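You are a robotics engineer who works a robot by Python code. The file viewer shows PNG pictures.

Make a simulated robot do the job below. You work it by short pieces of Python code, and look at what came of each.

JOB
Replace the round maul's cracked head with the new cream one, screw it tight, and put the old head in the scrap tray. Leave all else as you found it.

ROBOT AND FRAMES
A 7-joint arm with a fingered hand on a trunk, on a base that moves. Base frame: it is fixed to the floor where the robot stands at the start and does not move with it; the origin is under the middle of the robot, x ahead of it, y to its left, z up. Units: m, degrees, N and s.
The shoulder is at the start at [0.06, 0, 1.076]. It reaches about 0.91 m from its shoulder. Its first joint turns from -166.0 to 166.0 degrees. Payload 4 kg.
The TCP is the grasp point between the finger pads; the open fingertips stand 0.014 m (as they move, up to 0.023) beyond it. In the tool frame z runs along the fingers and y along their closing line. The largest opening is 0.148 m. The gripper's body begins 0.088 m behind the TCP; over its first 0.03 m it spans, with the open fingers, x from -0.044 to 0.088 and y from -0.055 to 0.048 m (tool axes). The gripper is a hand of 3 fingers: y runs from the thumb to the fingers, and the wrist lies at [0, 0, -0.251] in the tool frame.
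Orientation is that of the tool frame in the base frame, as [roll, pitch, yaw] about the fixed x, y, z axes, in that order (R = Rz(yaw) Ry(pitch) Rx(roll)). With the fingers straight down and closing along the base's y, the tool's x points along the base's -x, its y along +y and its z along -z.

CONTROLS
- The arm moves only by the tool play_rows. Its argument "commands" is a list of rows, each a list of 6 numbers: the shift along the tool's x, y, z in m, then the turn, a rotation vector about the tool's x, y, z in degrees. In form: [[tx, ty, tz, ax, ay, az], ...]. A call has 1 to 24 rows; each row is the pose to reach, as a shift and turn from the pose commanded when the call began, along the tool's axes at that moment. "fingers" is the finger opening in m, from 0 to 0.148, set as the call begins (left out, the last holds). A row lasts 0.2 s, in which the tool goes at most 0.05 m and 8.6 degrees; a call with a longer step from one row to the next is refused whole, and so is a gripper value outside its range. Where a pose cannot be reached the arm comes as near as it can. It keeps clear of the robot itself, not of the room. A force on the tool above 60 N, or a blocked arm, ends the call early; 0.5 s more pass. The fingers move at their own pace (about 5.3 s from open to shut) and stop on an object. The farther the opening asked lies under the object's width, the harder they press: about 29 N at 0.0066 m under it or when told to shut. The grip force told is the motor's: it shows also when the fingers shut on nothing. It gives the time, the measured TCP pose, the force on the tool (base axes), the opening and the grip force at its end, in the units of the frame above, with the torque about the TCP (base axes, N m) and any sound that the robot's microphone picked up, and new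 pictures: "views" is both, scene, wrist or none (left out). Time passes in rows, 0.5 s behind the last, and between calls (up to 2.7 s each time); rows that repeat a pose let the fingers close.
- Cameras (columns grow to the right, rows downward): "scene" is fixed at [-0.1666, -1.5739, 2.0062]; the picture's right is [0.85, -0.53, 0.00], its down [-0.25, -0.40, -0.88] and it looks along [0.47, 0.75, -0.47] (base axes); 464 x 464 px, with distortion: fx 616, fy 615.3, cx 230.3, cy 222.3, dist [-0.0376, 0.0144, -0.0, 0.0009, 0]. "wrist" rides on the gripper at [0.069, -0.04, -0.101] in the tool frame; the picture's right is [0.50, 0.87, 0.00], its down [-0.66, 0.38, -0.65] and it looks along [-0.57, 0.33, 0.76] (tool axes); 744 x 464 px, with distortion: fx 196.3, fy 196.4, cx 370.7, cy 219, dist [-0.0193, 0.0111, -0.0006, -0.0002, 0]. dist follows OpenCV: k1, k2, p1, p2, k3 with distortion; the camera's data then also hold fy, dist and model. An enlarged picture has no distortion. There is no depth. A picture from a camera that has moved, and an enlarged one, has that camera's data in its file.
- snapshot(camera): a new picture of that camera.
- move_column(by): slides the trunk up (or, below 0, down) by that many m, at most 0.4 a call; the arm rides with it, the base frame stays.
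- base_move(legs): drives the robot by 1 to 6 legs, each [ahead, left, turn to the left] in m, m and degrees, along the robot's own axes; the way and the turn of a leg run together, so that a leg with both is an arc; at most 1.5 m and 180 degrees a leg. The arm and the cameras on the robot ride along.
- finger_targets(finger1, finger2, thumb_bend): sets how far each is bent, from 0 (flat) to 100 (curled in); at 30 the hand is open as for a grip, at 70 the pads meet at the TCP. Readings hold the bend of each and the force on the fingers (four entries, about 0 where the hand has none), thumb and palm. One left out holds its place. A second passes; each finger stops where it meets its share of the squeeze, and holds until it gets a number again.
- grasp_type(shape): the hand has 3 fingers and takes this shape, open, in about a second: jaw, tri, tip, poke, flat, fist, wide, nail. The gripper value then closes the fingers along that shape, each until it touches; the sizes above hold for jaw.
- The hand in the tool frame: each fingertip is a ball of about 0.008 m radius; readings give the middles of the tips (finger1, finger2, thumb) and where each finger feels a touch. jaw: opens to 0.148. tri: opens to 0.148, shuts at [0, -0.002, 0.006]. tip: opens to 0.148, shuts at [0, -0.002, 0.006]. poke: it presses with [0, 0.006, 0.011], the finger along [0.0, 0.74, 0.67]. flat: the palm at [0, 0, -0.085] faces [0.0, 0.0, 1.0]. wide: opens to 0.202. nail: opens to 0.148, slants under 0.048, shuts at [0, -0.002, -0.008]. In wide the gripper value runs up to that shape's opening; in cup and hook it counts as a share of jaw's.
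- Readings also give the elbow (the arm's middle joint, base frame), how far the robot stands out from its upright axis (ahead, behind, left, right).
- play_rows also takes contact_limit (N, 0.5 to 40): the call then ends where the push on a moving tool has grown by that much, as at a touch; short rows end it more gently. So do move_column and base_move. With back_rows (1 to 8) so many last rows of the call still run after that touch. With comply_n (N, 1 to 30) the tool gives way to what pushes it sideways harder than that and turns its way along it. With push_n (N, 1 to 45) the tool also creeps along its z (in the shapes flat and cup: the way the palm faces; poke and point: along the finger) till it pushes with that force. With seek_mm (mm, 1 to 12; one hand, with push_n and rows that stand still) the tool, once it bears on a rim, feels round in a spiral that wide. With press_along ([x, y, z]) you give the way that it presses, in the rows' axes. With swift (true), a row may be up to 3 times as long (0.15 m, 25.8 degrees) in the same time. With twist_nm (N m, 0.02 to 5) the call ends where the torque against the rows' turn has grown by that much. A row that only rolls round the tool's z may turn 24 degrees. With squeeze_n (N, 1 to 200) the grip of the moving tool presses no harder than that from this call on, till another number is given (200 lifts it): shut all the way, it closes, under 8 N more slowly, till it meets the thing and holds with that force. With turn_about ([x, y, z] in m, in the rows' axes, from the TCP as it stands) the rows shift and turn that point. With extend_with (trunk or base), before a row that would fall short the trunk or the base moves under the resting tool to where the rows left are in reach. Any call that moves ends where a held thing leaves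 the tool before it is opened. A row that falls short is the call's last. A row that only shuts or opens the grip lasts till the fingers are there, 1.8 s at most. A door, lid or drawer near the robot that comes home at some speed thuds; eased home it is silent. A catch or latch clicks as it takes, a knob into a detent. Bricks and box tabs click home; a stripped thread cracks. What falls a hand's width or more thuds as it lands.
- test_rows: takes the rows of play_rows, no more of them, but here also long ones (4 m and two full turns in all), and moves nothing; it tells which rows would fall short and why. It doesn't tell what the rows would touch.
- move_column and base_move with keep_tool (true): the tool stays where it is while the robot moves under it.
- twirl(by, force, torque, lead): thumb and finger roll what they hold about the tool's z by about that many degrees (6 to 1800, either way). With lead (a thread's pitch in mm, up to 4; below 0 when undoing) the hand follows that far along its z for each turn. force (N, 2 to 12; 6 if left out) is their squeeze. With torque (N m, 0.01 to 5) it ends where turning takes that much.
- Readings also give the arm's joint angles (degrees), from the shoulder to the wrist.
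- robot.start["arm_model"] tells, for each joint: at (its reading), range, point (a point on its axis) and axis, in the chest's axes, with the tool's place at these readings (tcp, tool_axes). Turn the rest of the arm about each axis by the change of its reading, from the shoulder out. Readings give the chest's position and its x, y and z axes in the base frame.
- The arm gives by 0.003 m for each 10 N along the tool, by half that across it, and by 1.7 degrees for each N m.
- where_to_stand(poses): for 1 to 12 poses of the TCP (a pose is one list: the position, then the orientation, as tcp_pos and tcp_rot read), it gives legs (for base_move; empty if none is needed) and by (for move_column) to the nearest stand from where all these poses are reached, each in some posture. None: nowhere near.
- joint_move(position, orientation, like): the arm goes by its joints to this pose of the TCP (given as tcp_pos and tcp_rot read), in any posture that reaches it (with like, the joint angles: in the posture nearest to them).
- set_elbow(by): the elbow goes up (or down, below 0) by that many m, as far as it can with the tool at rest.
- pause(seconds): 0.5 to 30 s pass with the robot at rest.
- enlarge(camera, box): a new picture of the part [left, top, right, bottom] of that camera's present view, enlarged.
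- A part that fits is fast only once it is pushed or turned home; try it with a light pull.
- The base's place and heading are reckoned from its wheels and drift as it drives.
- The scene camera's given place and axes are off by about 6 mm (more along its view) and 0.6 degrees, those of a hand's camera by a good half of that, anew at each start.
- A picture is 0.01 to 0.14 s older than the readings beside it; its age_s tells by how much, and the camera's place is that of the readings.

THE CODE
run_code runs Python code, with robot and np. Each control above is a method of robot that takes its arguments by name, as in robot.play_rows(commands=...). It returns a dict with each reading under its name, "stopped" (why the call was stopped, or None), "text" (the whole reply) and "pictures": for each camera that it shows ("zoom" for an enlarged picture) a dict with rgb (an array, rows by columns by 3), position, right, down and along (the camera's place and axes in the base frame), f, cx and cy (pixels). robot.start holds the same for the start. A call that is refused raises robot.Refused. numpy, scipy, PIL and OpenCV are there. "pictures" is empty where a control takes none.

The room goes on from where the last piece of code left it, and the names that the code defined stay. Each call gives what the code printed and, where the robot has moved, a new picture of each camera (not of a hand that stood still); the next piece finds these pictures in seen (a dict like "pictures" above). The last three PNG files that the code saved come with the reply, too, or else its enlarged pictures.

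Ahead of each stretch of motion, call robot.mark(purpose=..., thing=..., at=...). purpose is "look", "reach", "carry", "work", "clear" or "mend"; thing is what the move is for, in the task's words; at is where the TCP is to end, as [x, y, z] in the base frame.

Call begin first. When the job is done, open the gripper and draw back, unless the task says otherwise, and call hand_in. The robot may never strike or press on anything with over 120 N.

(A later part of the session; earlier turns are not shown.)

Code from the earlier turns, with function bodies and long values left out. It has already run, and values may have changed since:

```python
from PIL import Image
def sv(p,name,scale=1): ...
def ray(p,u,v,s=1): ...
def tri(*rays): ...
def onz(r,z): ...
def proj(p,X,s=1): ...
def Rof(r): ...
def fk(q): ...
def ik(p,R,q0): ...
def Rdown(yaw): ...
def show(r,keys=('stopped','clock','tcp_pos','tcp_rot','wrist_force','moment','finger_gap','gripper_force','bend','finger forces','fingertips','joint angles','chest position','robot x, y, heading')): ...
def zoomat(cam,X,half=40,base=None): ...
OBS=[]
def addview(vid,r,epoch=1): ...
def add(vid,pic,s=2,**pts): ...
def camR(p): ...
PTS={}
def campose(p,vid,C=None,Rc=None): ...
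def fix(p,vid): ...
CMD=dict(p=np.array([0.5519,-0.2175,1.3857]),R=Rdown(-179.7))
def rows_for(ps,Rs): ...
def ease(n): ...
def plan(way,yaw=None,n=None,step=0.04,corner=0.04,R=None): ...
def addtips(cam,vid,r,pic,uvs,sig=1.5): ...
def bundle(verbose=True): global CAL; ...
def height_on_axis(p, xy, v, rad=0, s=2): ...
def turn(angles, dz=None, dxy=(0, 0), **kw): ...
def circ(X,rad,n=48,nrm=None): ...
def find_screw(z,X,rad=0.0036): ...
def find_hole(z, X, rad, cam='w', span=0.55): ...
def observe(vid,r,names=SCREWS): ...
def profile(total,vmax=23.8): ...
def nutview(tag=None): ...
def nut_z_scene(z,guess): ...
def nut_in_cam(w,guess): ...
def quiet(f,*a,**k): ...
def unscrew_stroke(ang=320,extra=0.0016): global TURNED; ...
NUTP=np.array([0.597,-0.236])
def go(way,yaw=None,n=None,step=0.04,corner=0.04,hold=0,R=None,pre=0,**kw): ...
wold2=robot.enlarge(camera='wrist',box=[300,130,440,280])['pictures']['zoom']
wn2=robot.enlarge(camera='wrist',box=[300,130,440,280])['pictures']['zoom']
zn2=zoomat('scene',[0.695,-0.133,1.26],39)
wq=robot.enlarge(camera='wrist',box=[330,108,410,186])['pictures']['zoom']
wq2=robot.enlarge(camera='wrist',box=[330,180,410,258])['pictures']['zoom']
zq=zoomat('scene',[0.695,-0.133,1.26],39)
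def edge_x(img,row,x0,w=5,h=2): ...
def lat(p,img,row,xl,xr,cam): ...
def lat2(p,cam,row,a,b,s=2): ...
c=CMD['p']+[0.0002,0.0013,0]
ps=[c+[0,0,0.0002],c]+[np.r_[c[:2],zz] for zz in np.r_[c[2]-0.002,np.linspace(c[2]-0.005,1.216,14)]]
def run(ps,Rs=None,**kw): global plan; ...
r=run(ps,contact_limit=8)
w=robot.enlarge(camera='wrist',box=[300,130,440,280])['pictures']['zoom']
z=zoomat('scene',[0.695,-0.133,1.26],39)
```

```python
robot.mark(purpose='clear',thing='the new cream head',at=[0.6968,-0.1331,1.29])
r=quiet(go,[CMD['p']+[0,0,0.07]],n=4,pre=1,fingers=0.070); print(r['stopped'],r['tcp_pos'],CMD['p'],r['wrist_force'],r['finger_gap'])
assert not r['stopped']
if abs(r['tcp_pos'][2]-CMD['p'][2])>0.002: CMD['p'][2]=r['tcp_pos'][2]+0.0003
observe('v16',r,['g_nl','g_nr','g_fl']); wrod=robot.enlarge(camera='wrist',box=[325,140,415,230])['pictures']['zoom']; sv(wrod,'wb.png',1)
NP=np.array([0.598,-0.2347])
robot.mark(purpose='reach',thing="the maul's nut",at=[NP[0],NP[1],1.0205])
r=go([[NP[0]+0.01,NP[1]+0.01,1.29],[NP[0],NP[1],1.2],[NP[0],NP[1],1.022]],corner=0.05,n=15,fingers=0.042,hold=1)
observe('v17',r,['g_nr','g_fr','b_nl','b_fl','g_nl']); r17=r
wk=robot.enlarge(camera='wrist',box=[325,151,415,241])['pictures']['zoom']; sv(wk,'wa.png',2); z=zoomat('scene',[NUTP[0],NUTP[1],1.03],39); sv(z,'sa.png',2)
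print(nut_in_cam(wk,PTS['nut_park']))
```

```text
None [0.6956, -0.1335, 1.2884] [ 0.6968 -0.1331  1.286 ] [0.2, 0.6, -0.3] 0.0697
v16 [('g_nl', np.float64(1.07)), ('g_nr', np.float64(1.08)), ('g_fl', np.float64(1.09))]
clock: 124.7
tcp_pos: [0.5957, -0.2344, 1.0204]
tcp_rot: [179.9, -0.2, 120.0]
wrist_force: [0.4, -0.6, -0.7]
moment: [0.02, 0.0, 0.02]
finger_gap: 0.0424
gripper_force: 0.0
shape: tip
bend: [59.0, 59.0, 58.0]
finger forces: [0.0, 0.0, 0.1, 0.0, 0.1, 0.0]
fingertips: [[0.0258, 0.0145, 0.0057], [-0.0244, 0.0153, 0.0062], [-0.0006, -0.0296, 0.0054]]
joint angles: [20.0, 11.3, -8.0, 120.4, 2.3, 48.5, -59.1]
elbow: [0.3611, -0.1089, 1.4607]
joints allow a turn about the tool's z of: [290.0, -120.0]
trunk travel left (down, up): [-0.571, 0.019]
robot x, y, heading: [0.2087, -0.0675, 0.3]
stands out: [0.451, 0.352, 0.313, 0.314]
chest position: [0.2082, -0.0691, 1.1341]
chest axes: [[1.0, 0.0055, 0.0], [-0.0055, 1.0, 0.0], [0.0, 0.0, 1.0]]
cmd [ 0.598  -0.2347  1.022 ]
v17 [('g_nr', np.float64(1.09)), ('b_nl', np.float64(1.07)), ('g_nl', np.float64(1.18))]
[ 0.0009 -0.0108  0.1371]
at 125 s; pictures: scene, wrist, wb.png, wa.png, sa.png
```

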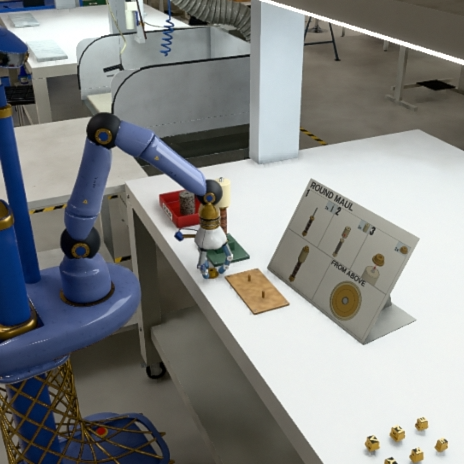

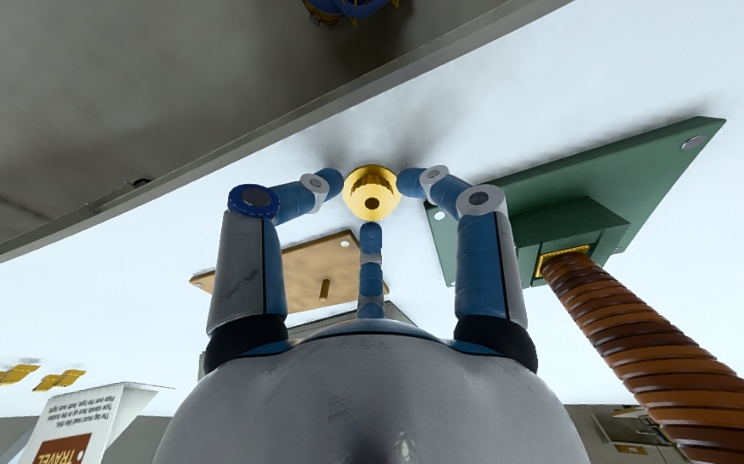

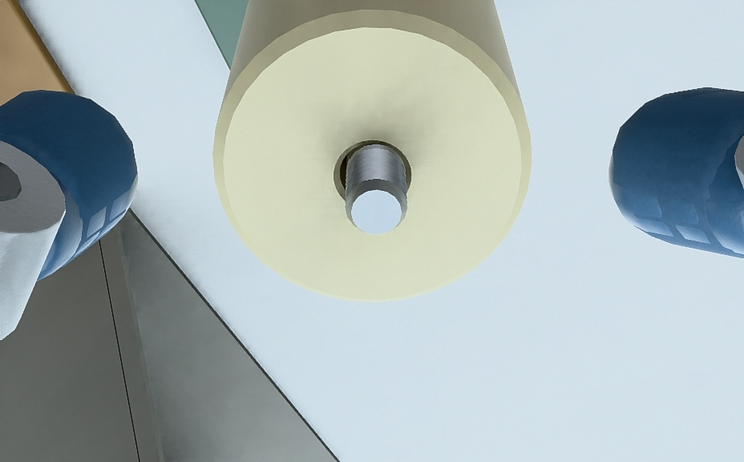

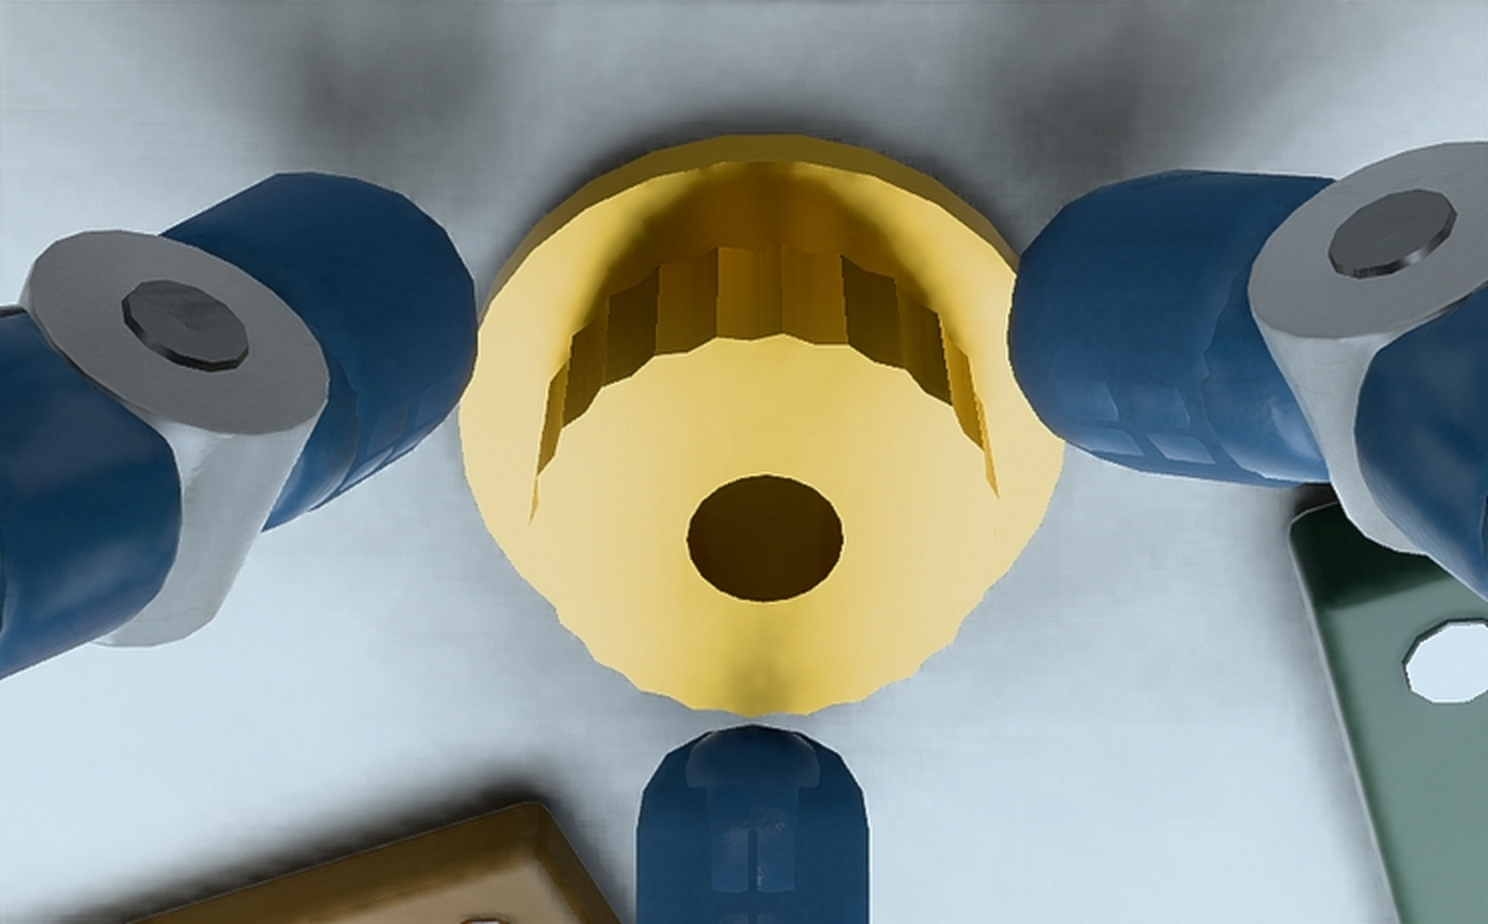

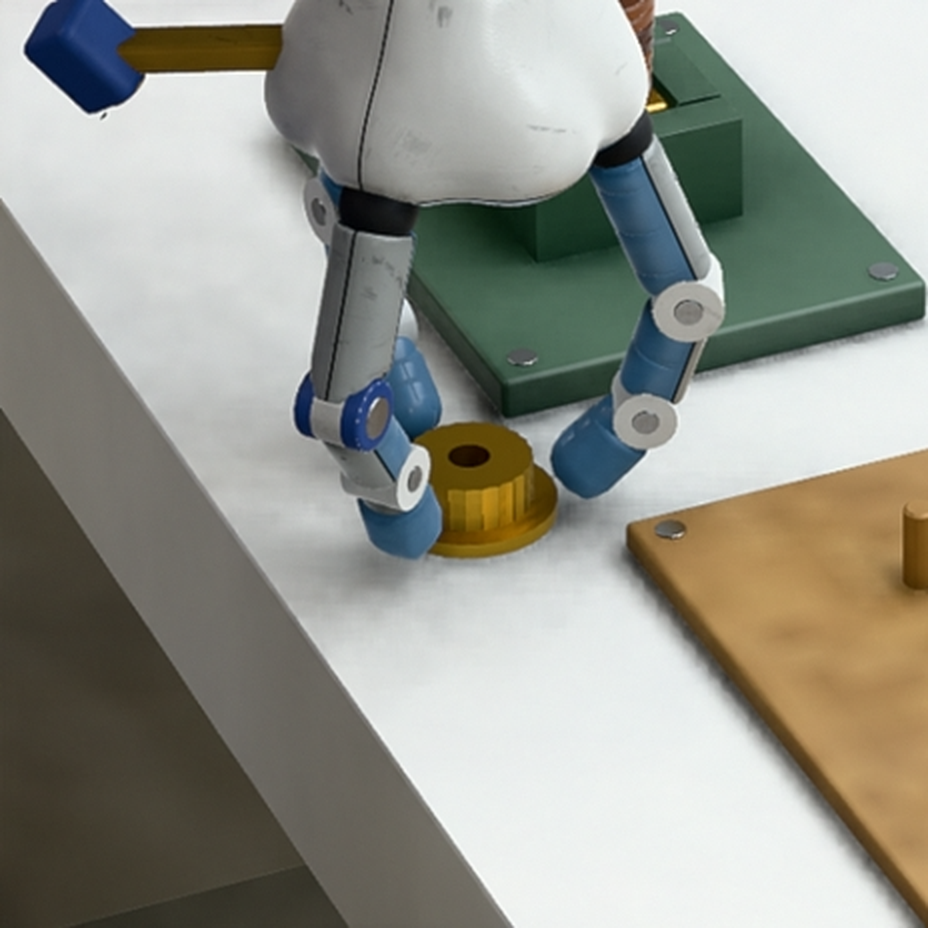

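```python
r=quiet(go,[CMD['p']+[0.0013,0.0005,-0.0006]],n=1,hold=4,fingers=0.024,squeeze_n=11); print(r['stopped'],r['tcp_pos'],r['tcp_rot'],r['wrist_force'],r['finger_gap'],r['gripper_force'],r['finger forces'])
wk2=robot.enlarge(camera='wrist',box=[325,151,415,241])['pictures']['zoom']; print(nut_in_cam(wk2,PTS['nut_park']))
assert not r['stopped'] and r['gripper_force']>5
robot.mark(purpose='carry',thing="the maul's nut",at=[0.6968,-0.1336,1.269])
r=go([[CMD['p'][0],CMD['p'][1],1.305],[0.6972,-0.1337,1.305],[0.6972,-0.1337,1.285]],corner=0.05,step=0.036,hold=1)
observe('v18',r,['g_nl','g_nr','g_fl','b_fl']); r18=r
wk3,sk3=nutview('a'); sv(wk3,'wa.png',2); print(nut_in_cam(wk3,[0.6965,-0.1336,1.281]))
```

```text
None [0.5983, -0.2333, 1.0202] [179.9, -0.2, 120.1] [-0.1, -0.6, 0.1] 0.0304 11.0 [7.6, 7.7, 0.1, 0.0, 7.9, 0.0]
[ 0.     -0.0108  0.135 ]
clock: 130.0
tcp_pos: [0.6936, -0.1341, 1.2862]
tcp_rot: [179.9, -0.1, 120.1]
wrist_force: [0.3, 0.4, -1.1]
moment: [0.0, 0.01, 0.01]
finger_gap: 0.0298
gripper_force: 11.1
shape: tip
bend: [63.0, 63.0, 62.0]
finger forces: [8.2, 8.4, 0.0, 0.0, 8.1, 0.1]
fingertips: [[0.0183, 0.0102, 0.0052], [-0.0177, 0.0108, 0.0046], [0.0007, -0.0207, 0.0046]]
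touch: [[0.0127, 0.008, 0.0054], [-0.0145, 0.0081, 0.005], [-0.0013, -0.0152, 0.0047]]
joint angles: [8.2, 13.8, -1.2, 68.3, 0.5, 98.0, -39.0]
elbow: [0.381, -0.0852, 1.4554]
joints allow a turn about the tool's z of: [220.0, -140.0]
trunk travel left (down, up): [-0.571, 0.019]
robot x, y, heading: [0.2087, -0.0675, 0.3]
stands out: [0.545, 0.352, 0.313, 0.314]
chest position: [0.2081, -0.0691, 1.1341]
chest axes: [[1.0, 0.0055, 0.0], [-0.0055, 1.0, 0.0], [0.0, 0.0, 1.0]]
cmd [ 0.6972 -0.1337  1.285 ]
v18 [('g_nl', np.float64(1.08)), ('g_nr', np.float64(1.07)), ('g_fl', np.float64(1.1)), ('b_fl', np.float64(1.05))]
[-0.0001 -0.0107  0.1342]
at 130 s; pictures: scene, wrist, sa.png, wa.png
```

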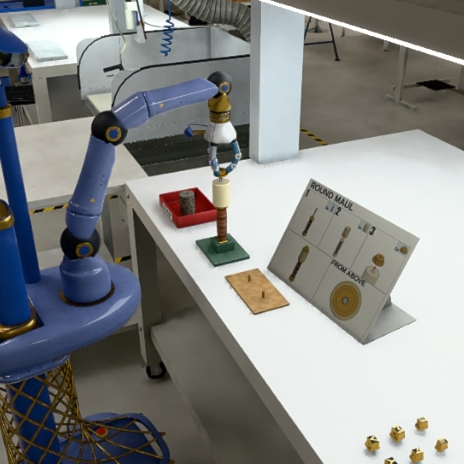

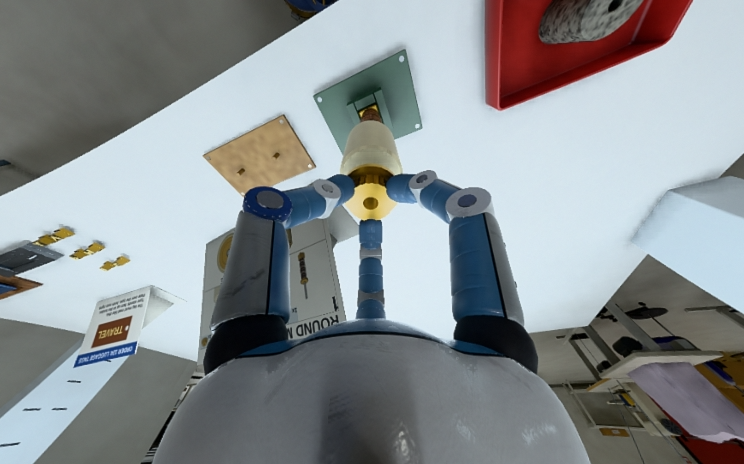

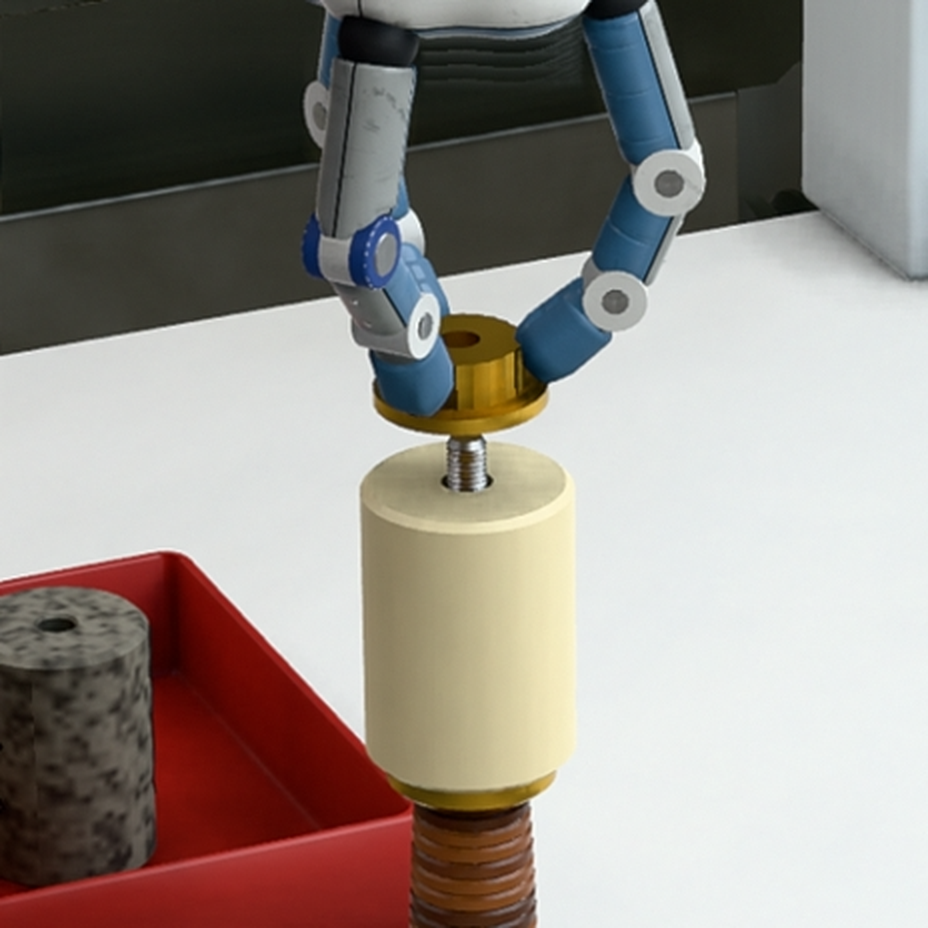

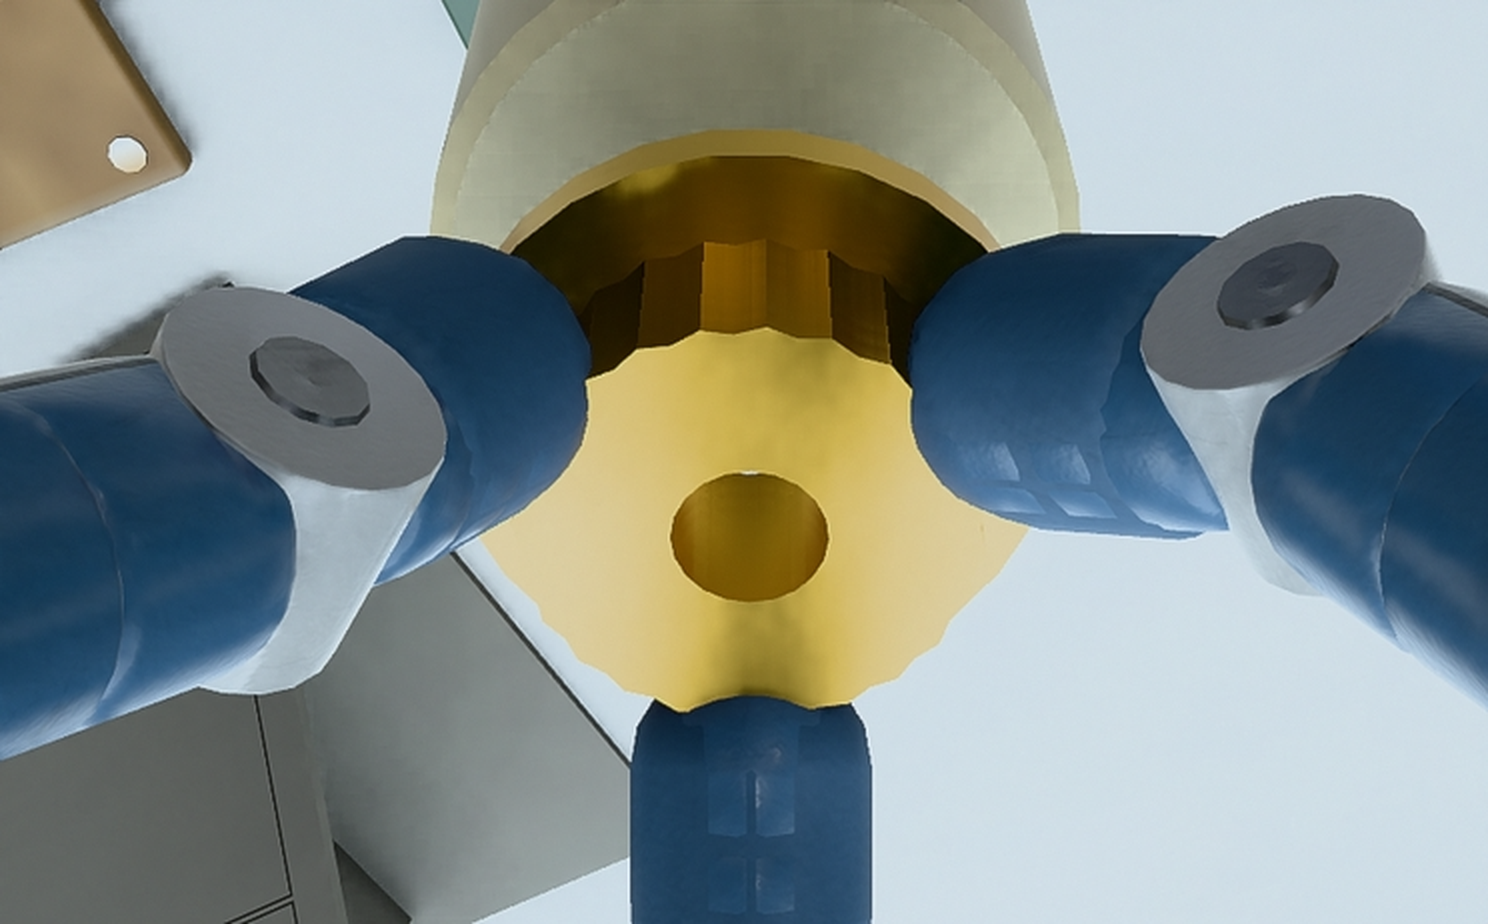

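```python
add('v16',wrod,s=1,rod_top=(376.5,211.5))
quiet(bundle); print(PTS['rod_top'],{k:CAL['v'][k] for k in ['v16','v17','v18']})
print('rod v16',lat2(wrod,'v16',211,351,402,1))
print('scene flange',lat2(sk3,'S',402,373,549.5),'rod',lat2(sk3,'S',460,446,487), 'head',lat2(sk3,'S',600,362,576.5))
print('wrist hole',lat2(wk3,'v18',537,670,828.5),'flange',lat2(wk3,'v18',200,553,950),'head',lat2(wk3,'v18',150,439,1072))
f1=find_hole(wk3,[0.6955,-0.1336,1.282],0.00525,'v18'); f2=find_hole(sk3,onz(ray(fix(sk3,'S'),459,339,2),1.282),0.00525,'S',0.7)
print(f1,f2); print(tri(ray(fix(wk3,'v18'),*f1[0]),ray(fix(sk3,'S'),*f2[0])))
im=sk3['rgb'][150:260,175:290]; Image.fromarray(im).resize((115*8,110*8),Image.BICUBIC).save('sa.png')
```

```text
[ 0.6966 -0.1336  1.255 ] {'v16': array([-0.0004,  0.0002,  0.0002,  0.0006, -0.0001, -0.0017]), 'v17': array([ 0.0001, -0.0003,  0.0005,  0.0014, -0.0005, -0.0006]), 'v18': array([-0.0004,  0.0002, -0.0002,  0.0004,  0.0009, -0.0004])}
rod v16 (np.float64(-0.0), np.float64(8.11), array([-0.487 , -0.8734]))
scene flange (np.float64(-0.97), np.float64(43.98), array([ 0.8591, -0.5118])) rod (np.float64(0.11), np.float64(10.26), array([ 0.8588, -0.5124])) head (np.float64(0.29), np.float64(54.2), array([ 0.8587, -0.5124]))
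wrist hole (np.float64(1.38), np.float64(10.85), array([-0.4934, -0.8698])) flange (np.float64(0.94), np.float64(34.0), array([-0.4884, -0.8726])) head (np.float64(0.62), np.float64(54.47), array([-0.4838, -0.8752]))
(array([374.3878, 268.9306]), np.float64(0.005298580937902952), np.float64(0.025422323891446854), array([ 0.6947, -0.1341,  1.282 ])) (array([228.4734, 169.1222]), np.float64(0.005524267457426509), np.float64(0.371241507429964), array([ 0.6945, -0.1338,  1.282 ]))
(array([ 0.6945, -0.134 ,  1.2822]), [np.float64(9.533417591611497e-05), np.float64(9.533417591591655e-05)])
at 130 s; pictures: sa.png
```

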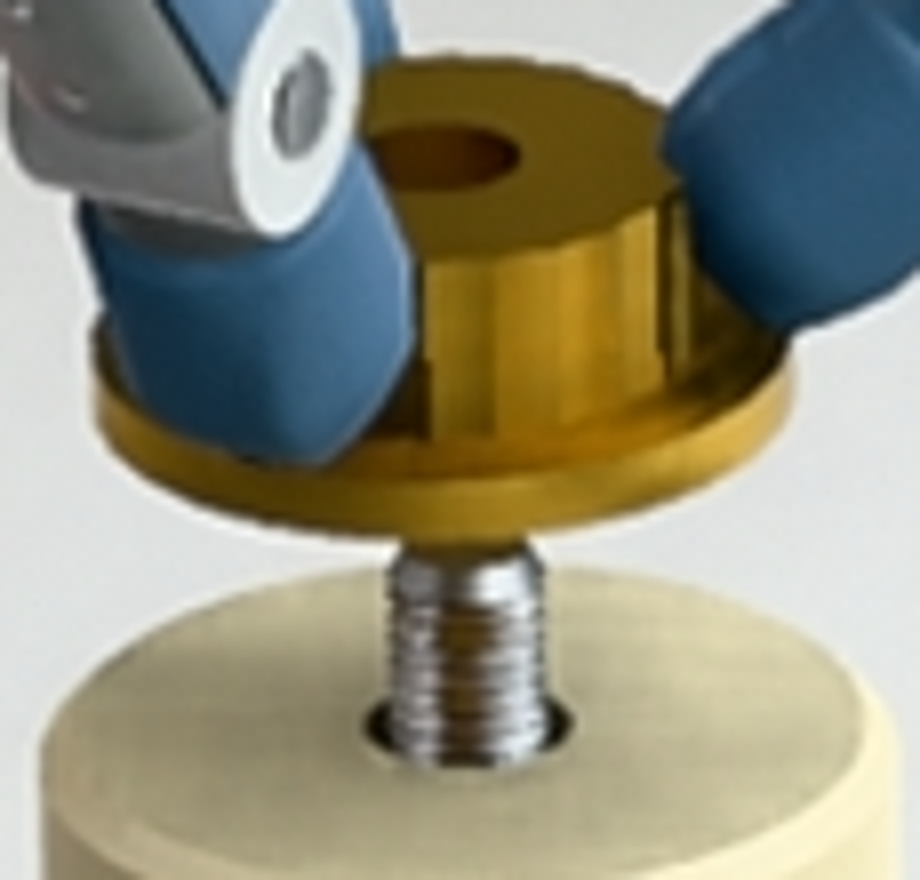

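```python
r=go([CMD['p']+[0.0015,0.0003,-0.0095]],n=3)
observe('v19',r,['g_nl','g_nr','g_fl','b_fl']); quiet(bundle)
wk4,sk4=nutview('a'); sv(wk4,'wa.png',2)
f1=find_hole(wk4,[0.6962,-0.1336,1.2727],0.00525,'v19'); f2=find_hole(sk4,[0.6962,-0.1336,1.2727],0.00525,'S',0.7)
print(f1,f2); print(tri(ray(fix(wk4,'v19'),*f1[0]),ray(fix(sk4,'S'),*f2[0])),PTS['rod_top'])
print('scene flange',[lat(sk4,sk4['rgb'],row,188,276,'S') for row in (215,217,219)])
```

```text
clock: 131.0
tcp_pos: [0.6975, -0.1346, 1.2756]
tcp_rot: [179.9, -0.2, 120.1]
wrist_force: [-0.6, 0.0, -1.1]
moment: [-0.02, 0.01, 0.02]
finger_gap: 0.0298
gripper_force: 10.8
shape: tip
bend: [64.0, 63.0, 62.0]
finger forces: [7.8, 7.7, 0.1, 0.1, 8.9, 0.0]
fingertips: [[0.0183, 0.0102, 0.0052], [-0.0192, 0.0112, 0.0047], [0.0007, -0.0207, 0.0046]]
touch: [[0.0134, 0.0081, 0.0053], [-0.0138, 0.008, 0.0052], [-0.0013, -0.0146, 0.0048]]
joint angles: [8.1, 13.8, -1.1, 70.0, 0.4, 96.3, -39.0]
elbow: [0.3835, -0.0861, 1.453]
joints allow a turn about the tool's z of: [220.0, -140.0]
trunk travel left (down, up): [-0.571, 0.019]
robot x, y, heading: [0.2087, -0.0675, 0.3]
stands out: [0.548, 0.352, 0.314, 0.314]
chest position: [0.2083, -0.0691, 1.1341]
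chest axes: [[1.0, 0.0055, -0.0001], [-0.0055, 1.0, -0.0001], [0.0001, 0.0001, 1.0]]
cmd [ 0.6987 -0.1334  1.2755]
v19 [('g_nl', np.float64(1.08)), ('g_nr', np.float64(1.08)), ('g_fl', np.float64(1.09)), ('b_fl', np.float64(1.06))]
(array([374.5439, 269.6431]), np.float64(0.005261827563582705), np.float64(0.01603588234315922), array([ 0.6973, -0.1337,  1.2727])) (array([233.291 , 185.1358]), np.float64(0.00541622303860511), np.float64(0.13547214991156556), array([ 0.6973, -0.1337,  1.2727]))
(array([ 0.6973, -0.1337,  1.2727]), [np.float64(5.206227395069709e-06), np.float64(5.2062273947812594e-06)]) [ 0.6967 -0.1336  1.255 ]
scene flange [(np.float64(0.78), np.float64(43.42)), (np.float64(0.74), np.float64(43.24)), (np.float64(0.71), np.float64(42.42))]
at 131 s; pictures: scene, wrist, sa.png, wa.png
```

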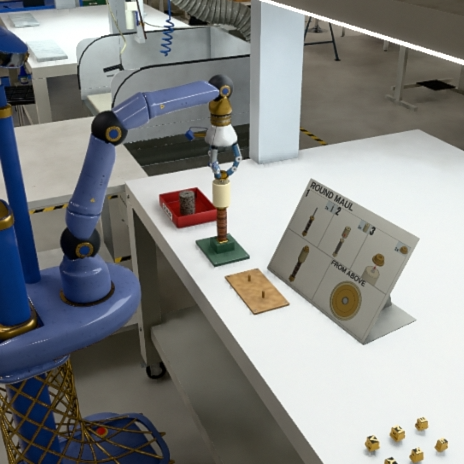

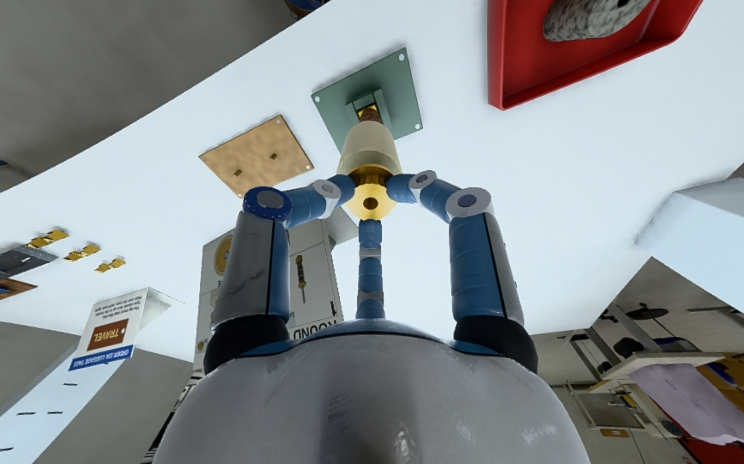

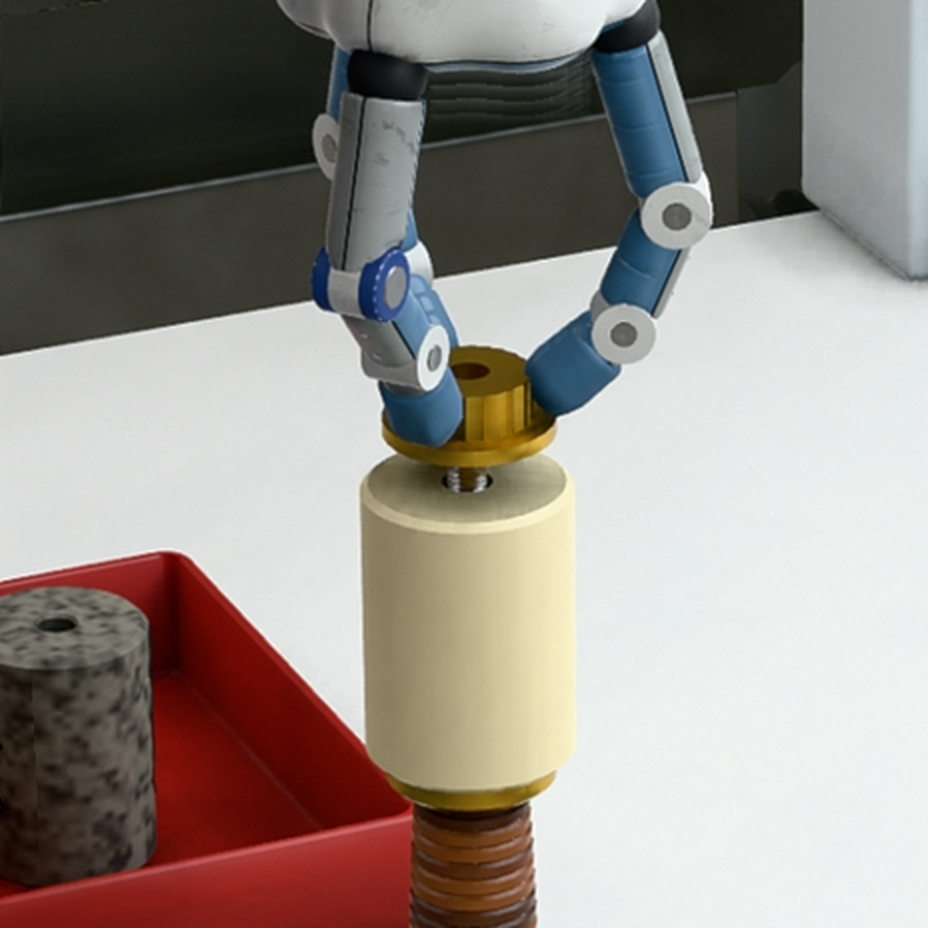

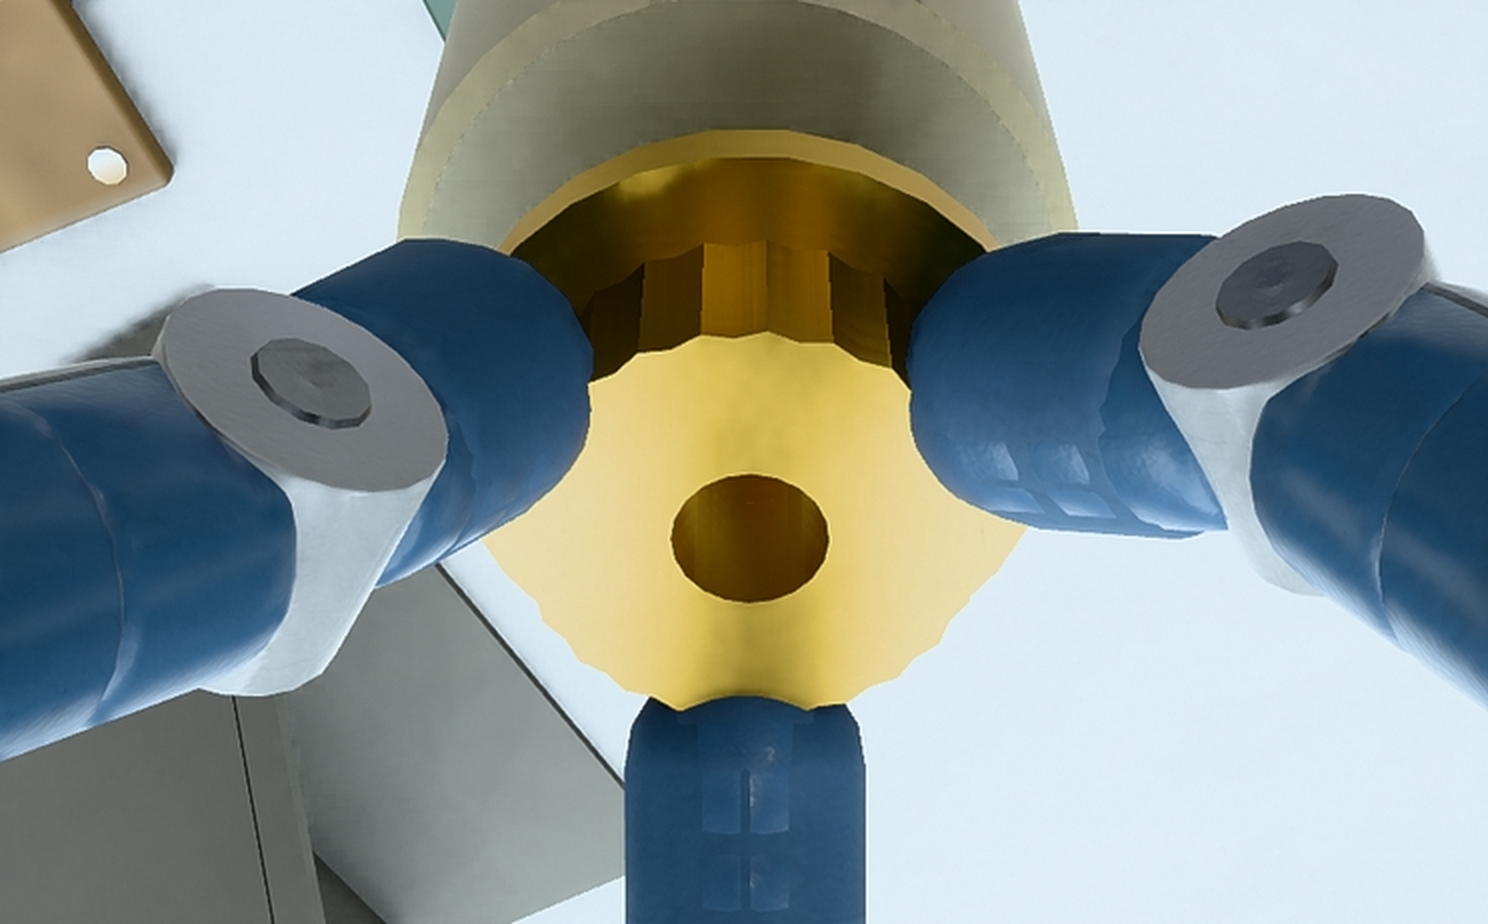

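```python
c=CMD['p']+[-0.0009,-0.0001,0]
r=run([np.r_[c[:2],zz] for zz in [1.275,1.2738,1.2722,1.2706,1.269,1.2678,1.2668]],contact_limit=4)
wk5,sk5=nutview('a'); sv(wk5,'wa.png',2)
print(nut_z_scene(sk5,r['tcp_pos'][2]-0.003),nut_in_cam(wk5,np.array(r['tcp_pos'])-[0,0,0.003]))
```

```text
clock: 132.6
tcp_pos: [0.6968, -0.1343, 1.2681]
tcp_rot: [179.9, -0.1, 120.1]
wrist_force: [-0.9, 0.0, 0.5]
moment: [-0.01, 0.0, -0.01]
finger_gap: 0.0298
gripper_force: 10.5
shape: tip
bend: [63.0, 63.0, 62.0]
finger forces: [8.8, 8.2, 0.1, 0.1, 9.3, 0.0]
fingertips: [[0.0183, 0.0102, 0.0052], [-0.0178, 0.011, 0.0043], [-0.0001, -0.0194, 0.0044]]
touch: [[0.0134, 0.0078, 0.0049], [-0.014, 0.0088, 0.0043], [-0.0012, -0.0154, 0.0051]]
joint angles: [8.2, 13.4, -1.1, 71.8, 0.4, 94.7, -39.0]
elbow: [0.3829, -0.0854, 1.4551]
joints allow a turn about the tool's z of: [220.0, -140.0]
trunk travel left (down, up): [-0.571, 0.019]
robot x, y, heading: [0.2087, -0.0675, 0.3]
stands out: [0.547, 0.352, 0.314, 0.314]
chest position: [0.208, -0.069, 1.1342]
chest axes: [[1.0, 0.0055, 0.0002], [-0.0055, 1.0, -0.0001], [-0.0002, 0.0001, 1.0]]
cmd [ 0.6978 -0.1335  1.2668]
(1.26538, np.float64(0.62), np.float64(0.17)) [ 0.0001 -0.0107  0.1353]
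at 133 s; pictures: scene, wrist, sa.png, wa.png
```

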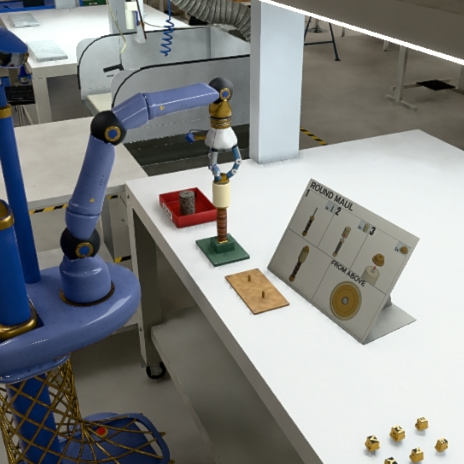

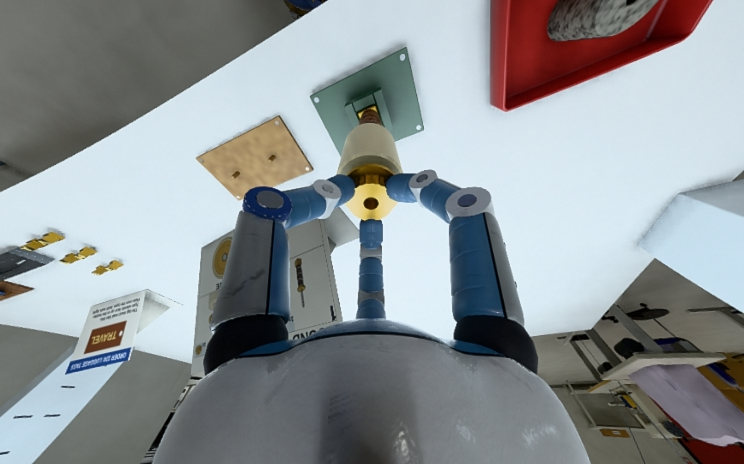

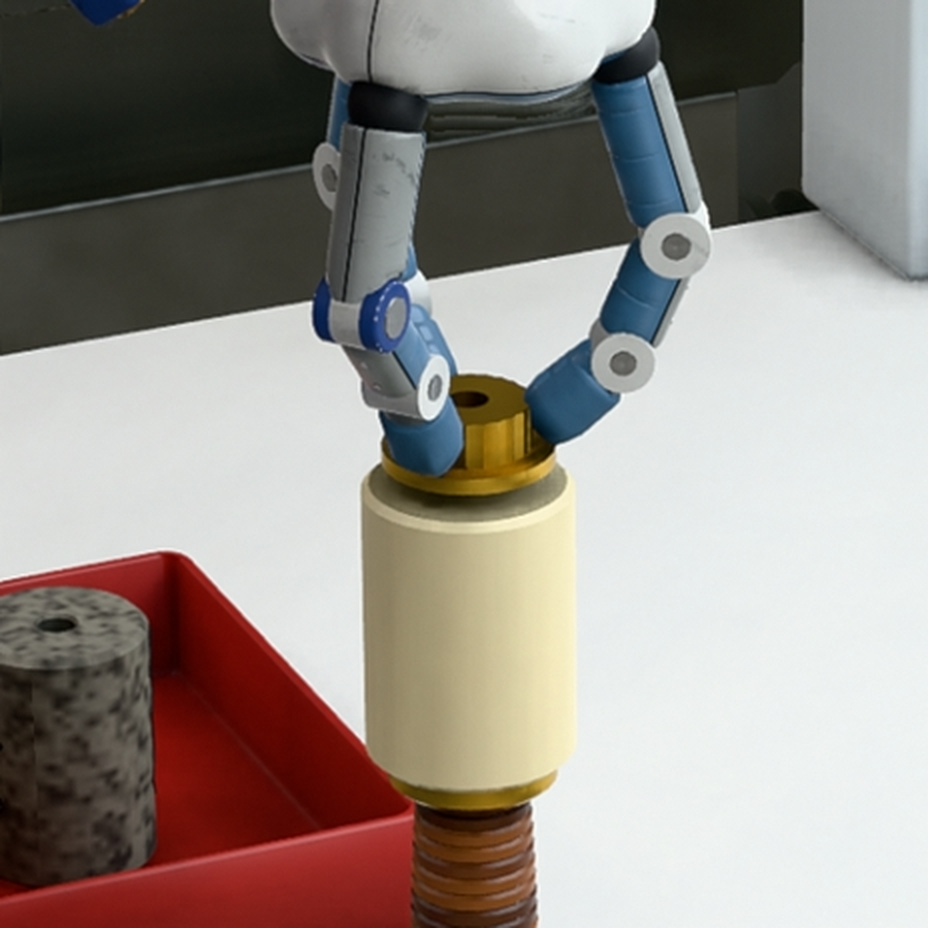

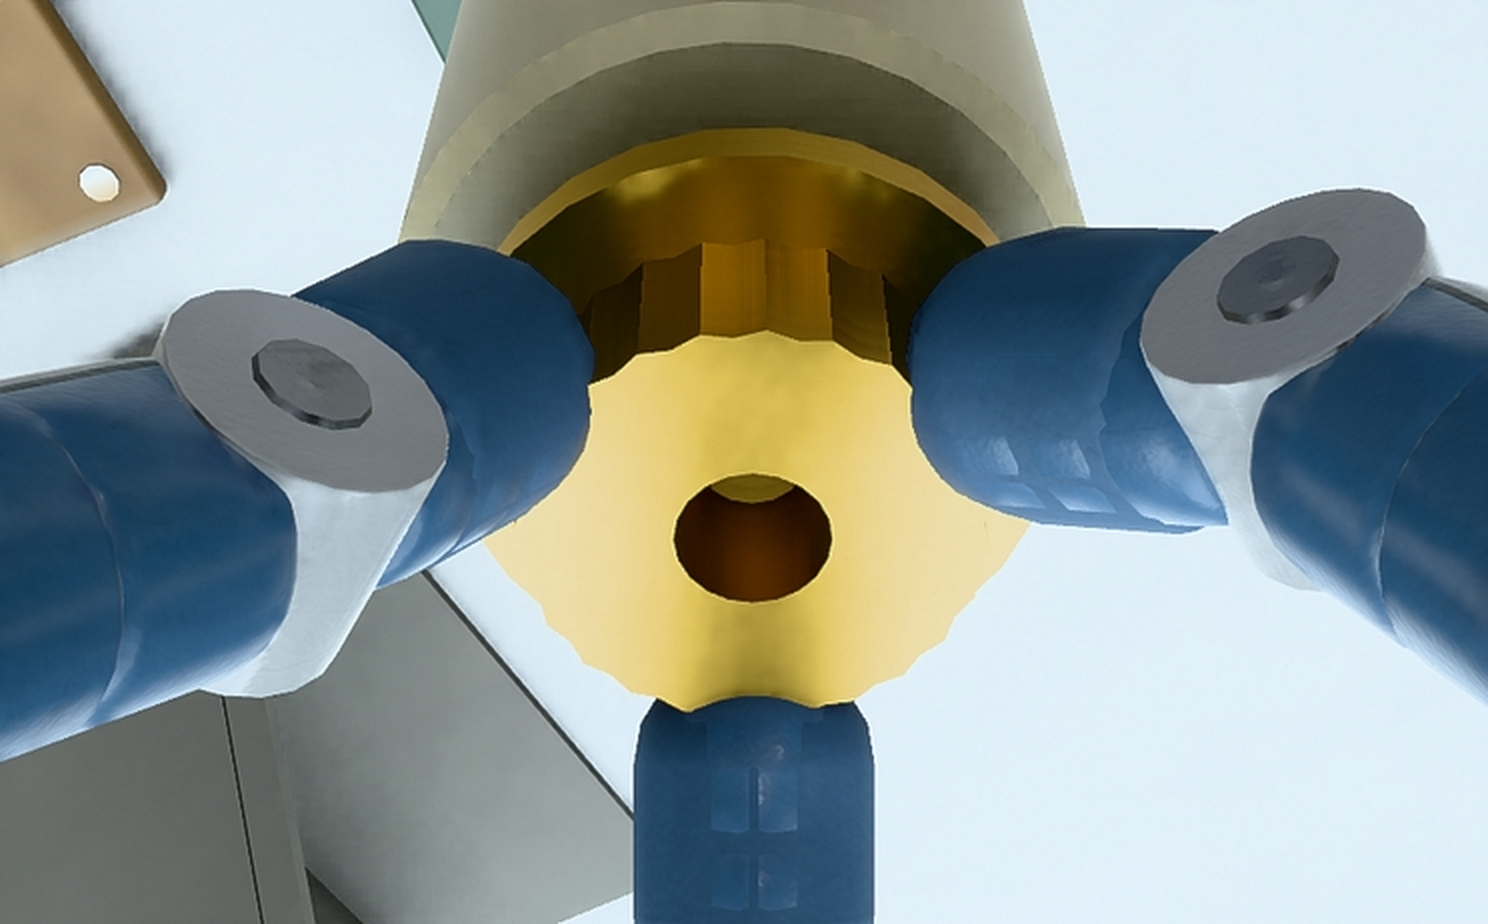

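```python
robot.mark(purpose='work',thing="the maul's nut (screw tight)",at=[0.697,-0.1336,1.262])
a=profile(200)
r=turn(a,dz=-a/360*0.0015,dxy=(-0.0007,-0.0001),twist_nm=0.15)
wk6,sk6=nutview('a'); sv(wk6,'wa.png',1)
print(nut_z_scene(sk6,1.2645))
```

```text
clock: 135.0
tcp_pos: [0.6965, -0.134, 1.2666]
tcp_rot: [-179.8, 0.3, -80.1]
wrist_force: [0.0, 0.2, 0.0]
moment: [-0.02, -0.01, 0.01]
finger_gap: 0.0297
gripper_force: 11.2
shape: tip
bend: [64.0, 63.0, 62.0]
finger forces: [9.5, 9.2, 0.0, 0.0, 9.2, 0.0]
fingertips: [[0.0183, 0.0102, 0.0052], [-0.0188, 0.0118, 0.0049], [-0.0001, -0.0194, 0.0044]]
touch: [[0.0127, 0.0082, 0.0053], [-0.0144, 0.0084, 0.0053], [-0.0004, -0.0154, 0.0047]]
joint angles: [-9.1, 14.1, -23.8, 72.3, 6.0, 94.7, 156.9]
elbow: [0.3847, -0.0623, 1.4541]
joints allow a turn about the tool's z of: [20.0, -340.0]
trunk travel left (down, up): [-0.571, 0.019]
robot x, y, heading: [0.2087, -0.0676, 0.3]
stands out: [0.559, 0.352, 0.314, 0.314]
chest position: [0.2081, -0.0691, 1.1341]
chest axes: [[1.0, 0.0054, 0.0], [-0.0054, 1.0, -0.0001], [0.0, 0.0001, 1.0]]
cmd [ 0.6971 -0.1336  1.266 ]
(1.26442, np.float64(1.05), np.float64(0.23))
at 135 s; pictures: scene, wrist, sa.png, wa.png
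```

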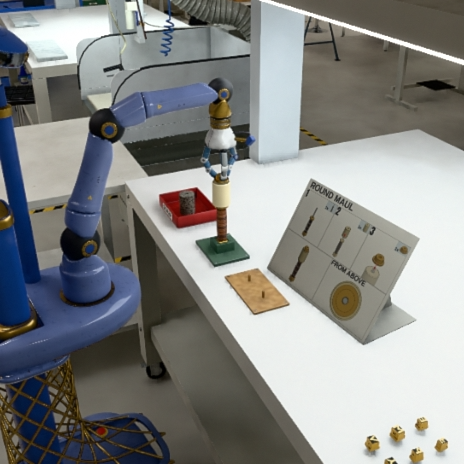

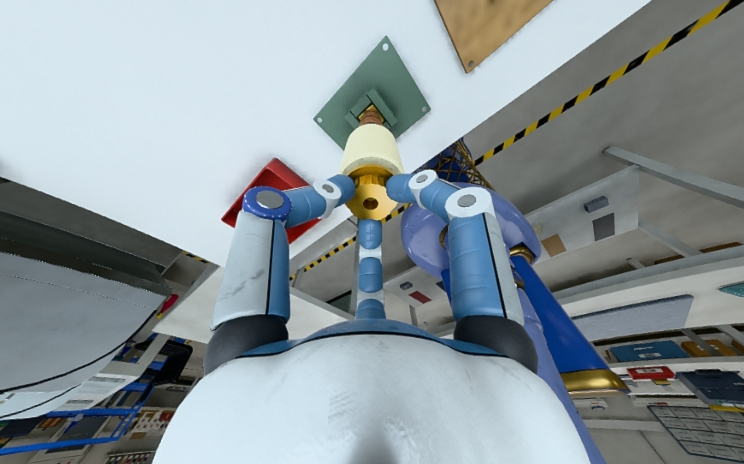

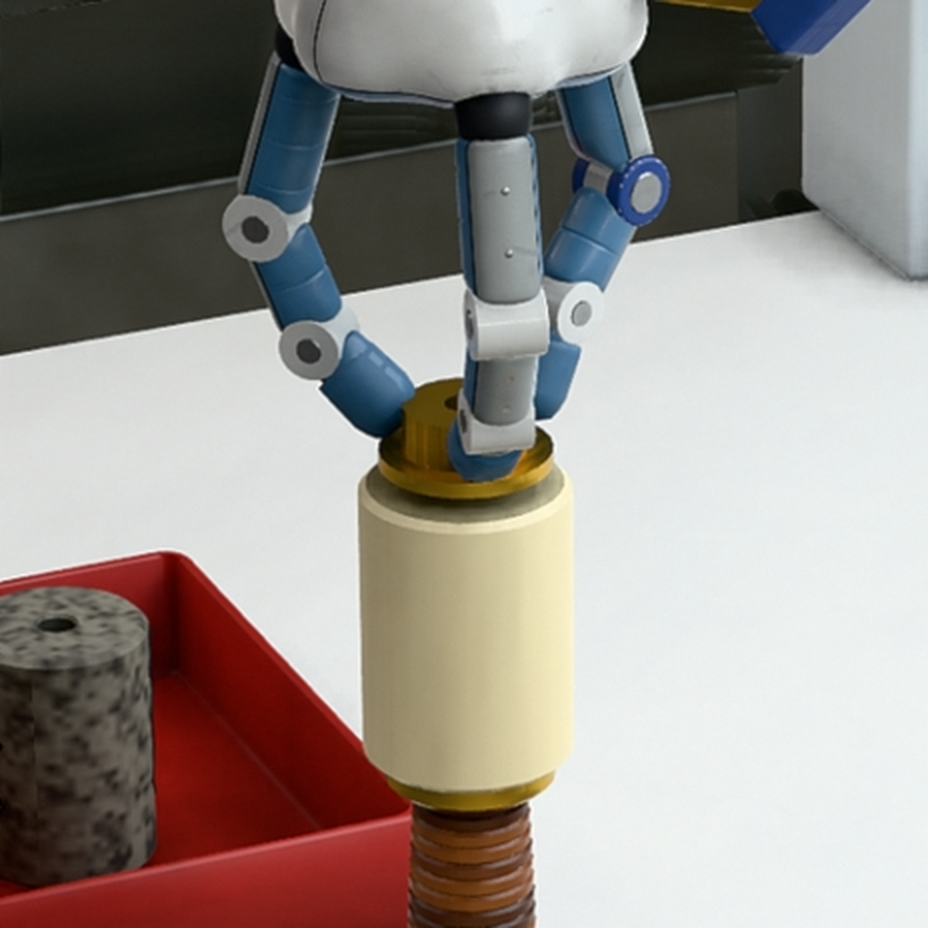

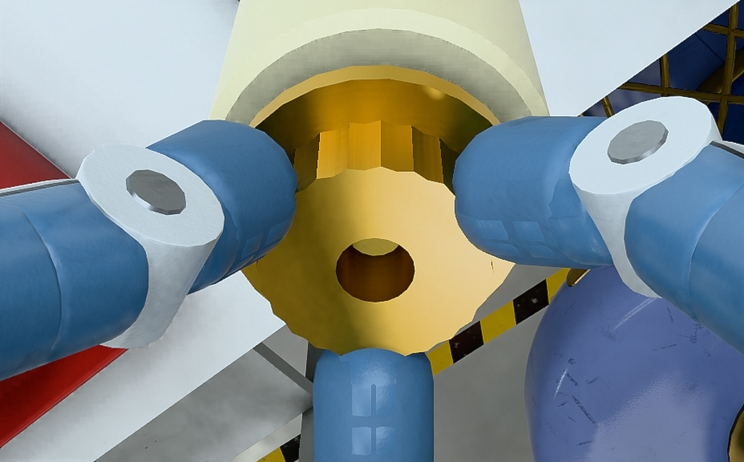

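```python
NZ=1.2644
def back(ang=320):
    global NZ
    a=np.r_[0,profile(-ang)]; z0=NZ+0.003
    ra=quiet(turn,a,dz=(z0-CMD['p'][2])*np.minimum(1,-a/60),fingers=0.039)
    assert not ra['stopped'],ra['text']
    w1_,s1_=nutview('a'); m=nut_z_scene(s1_,NZ)
    print('open',ra['tcp_pos'],CMD['p'],ra['finger_gap'],ra['joint angles'][6],'nut z',m,'expected',round(NZ,5)); return m
def screw(ang=320,tw=0.15):
    global NZ
    a=np.r_[0,profile(ang)]
    rb=quiet(turn,a,dz=-a/360*0.0015-0.0006*np.minimum(1,a/60),fingers=0.0255,twist_nm=tw)
    NZ-=ang/360*0.0015
    print('held',rb['stopped'],rb['clock'],rb['tcp_pos'],CMD['p'],rb['wrist_force'],rb['moment'],rb['gripper_force'],rb['joint angles'][6],set(rb)-set(r18))
    return rb
for i in range(3):
    m=back()
    if m is None or abs(m[0]-NZ)>0.0006: print('height differs'); break
    rb=screw()
    if rb['stopped']: break
w_,s_=nutview('b')
```

```text
open [0.6958, -0.1336, 1.2684] [ 0.6971 -0.1336  1.2674] 0.0402 -156.5 nut z (1.26444, np.float64(0.04), np.float64(0.07)) expected 1.2644
held None 143.8 [0.6957, -0.1346, 1.2656] [ 0.6971 -0.1336  1.2655] [0.5, 0.4, 0.6] [0.0, 0.03, 0.08] 10.9 157.1 set()
open [0.696, -0.1351, 1.266] [ 0.6971 -0.1336  1.2661] 0.0378 -156.4 nut z (1.26311, np.float64(-0.03), np.float64(0.06)) expected 1.26307
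held None 152.1 [0.6967, -0.1345, 1.2638] [ 0.6971 -0.1336  1.2641] [-1.0, 0.3, -0.1] [-0.01, 0.0, 0.06] 11.0 156.9 set()
open [0.6965, -0.1334, 1.2656] [ 0.6971 -0.1336  1.2647] 0.0379 -156.5 nut z (1.26174, np.float64(-0.03), np.float64(0.09)) expected 1.26173
held None 160.9 [0.6949, -0.1337, 1.2615] [ 0.6971 -0.1336  1.2628] [0.4, 0.8, -0.1] [0.0, -0.06, 0.11] 10.8 157.4 set()
at 161 s; pictures: scene, wrist, sa.png, wb.png, sb.png
```

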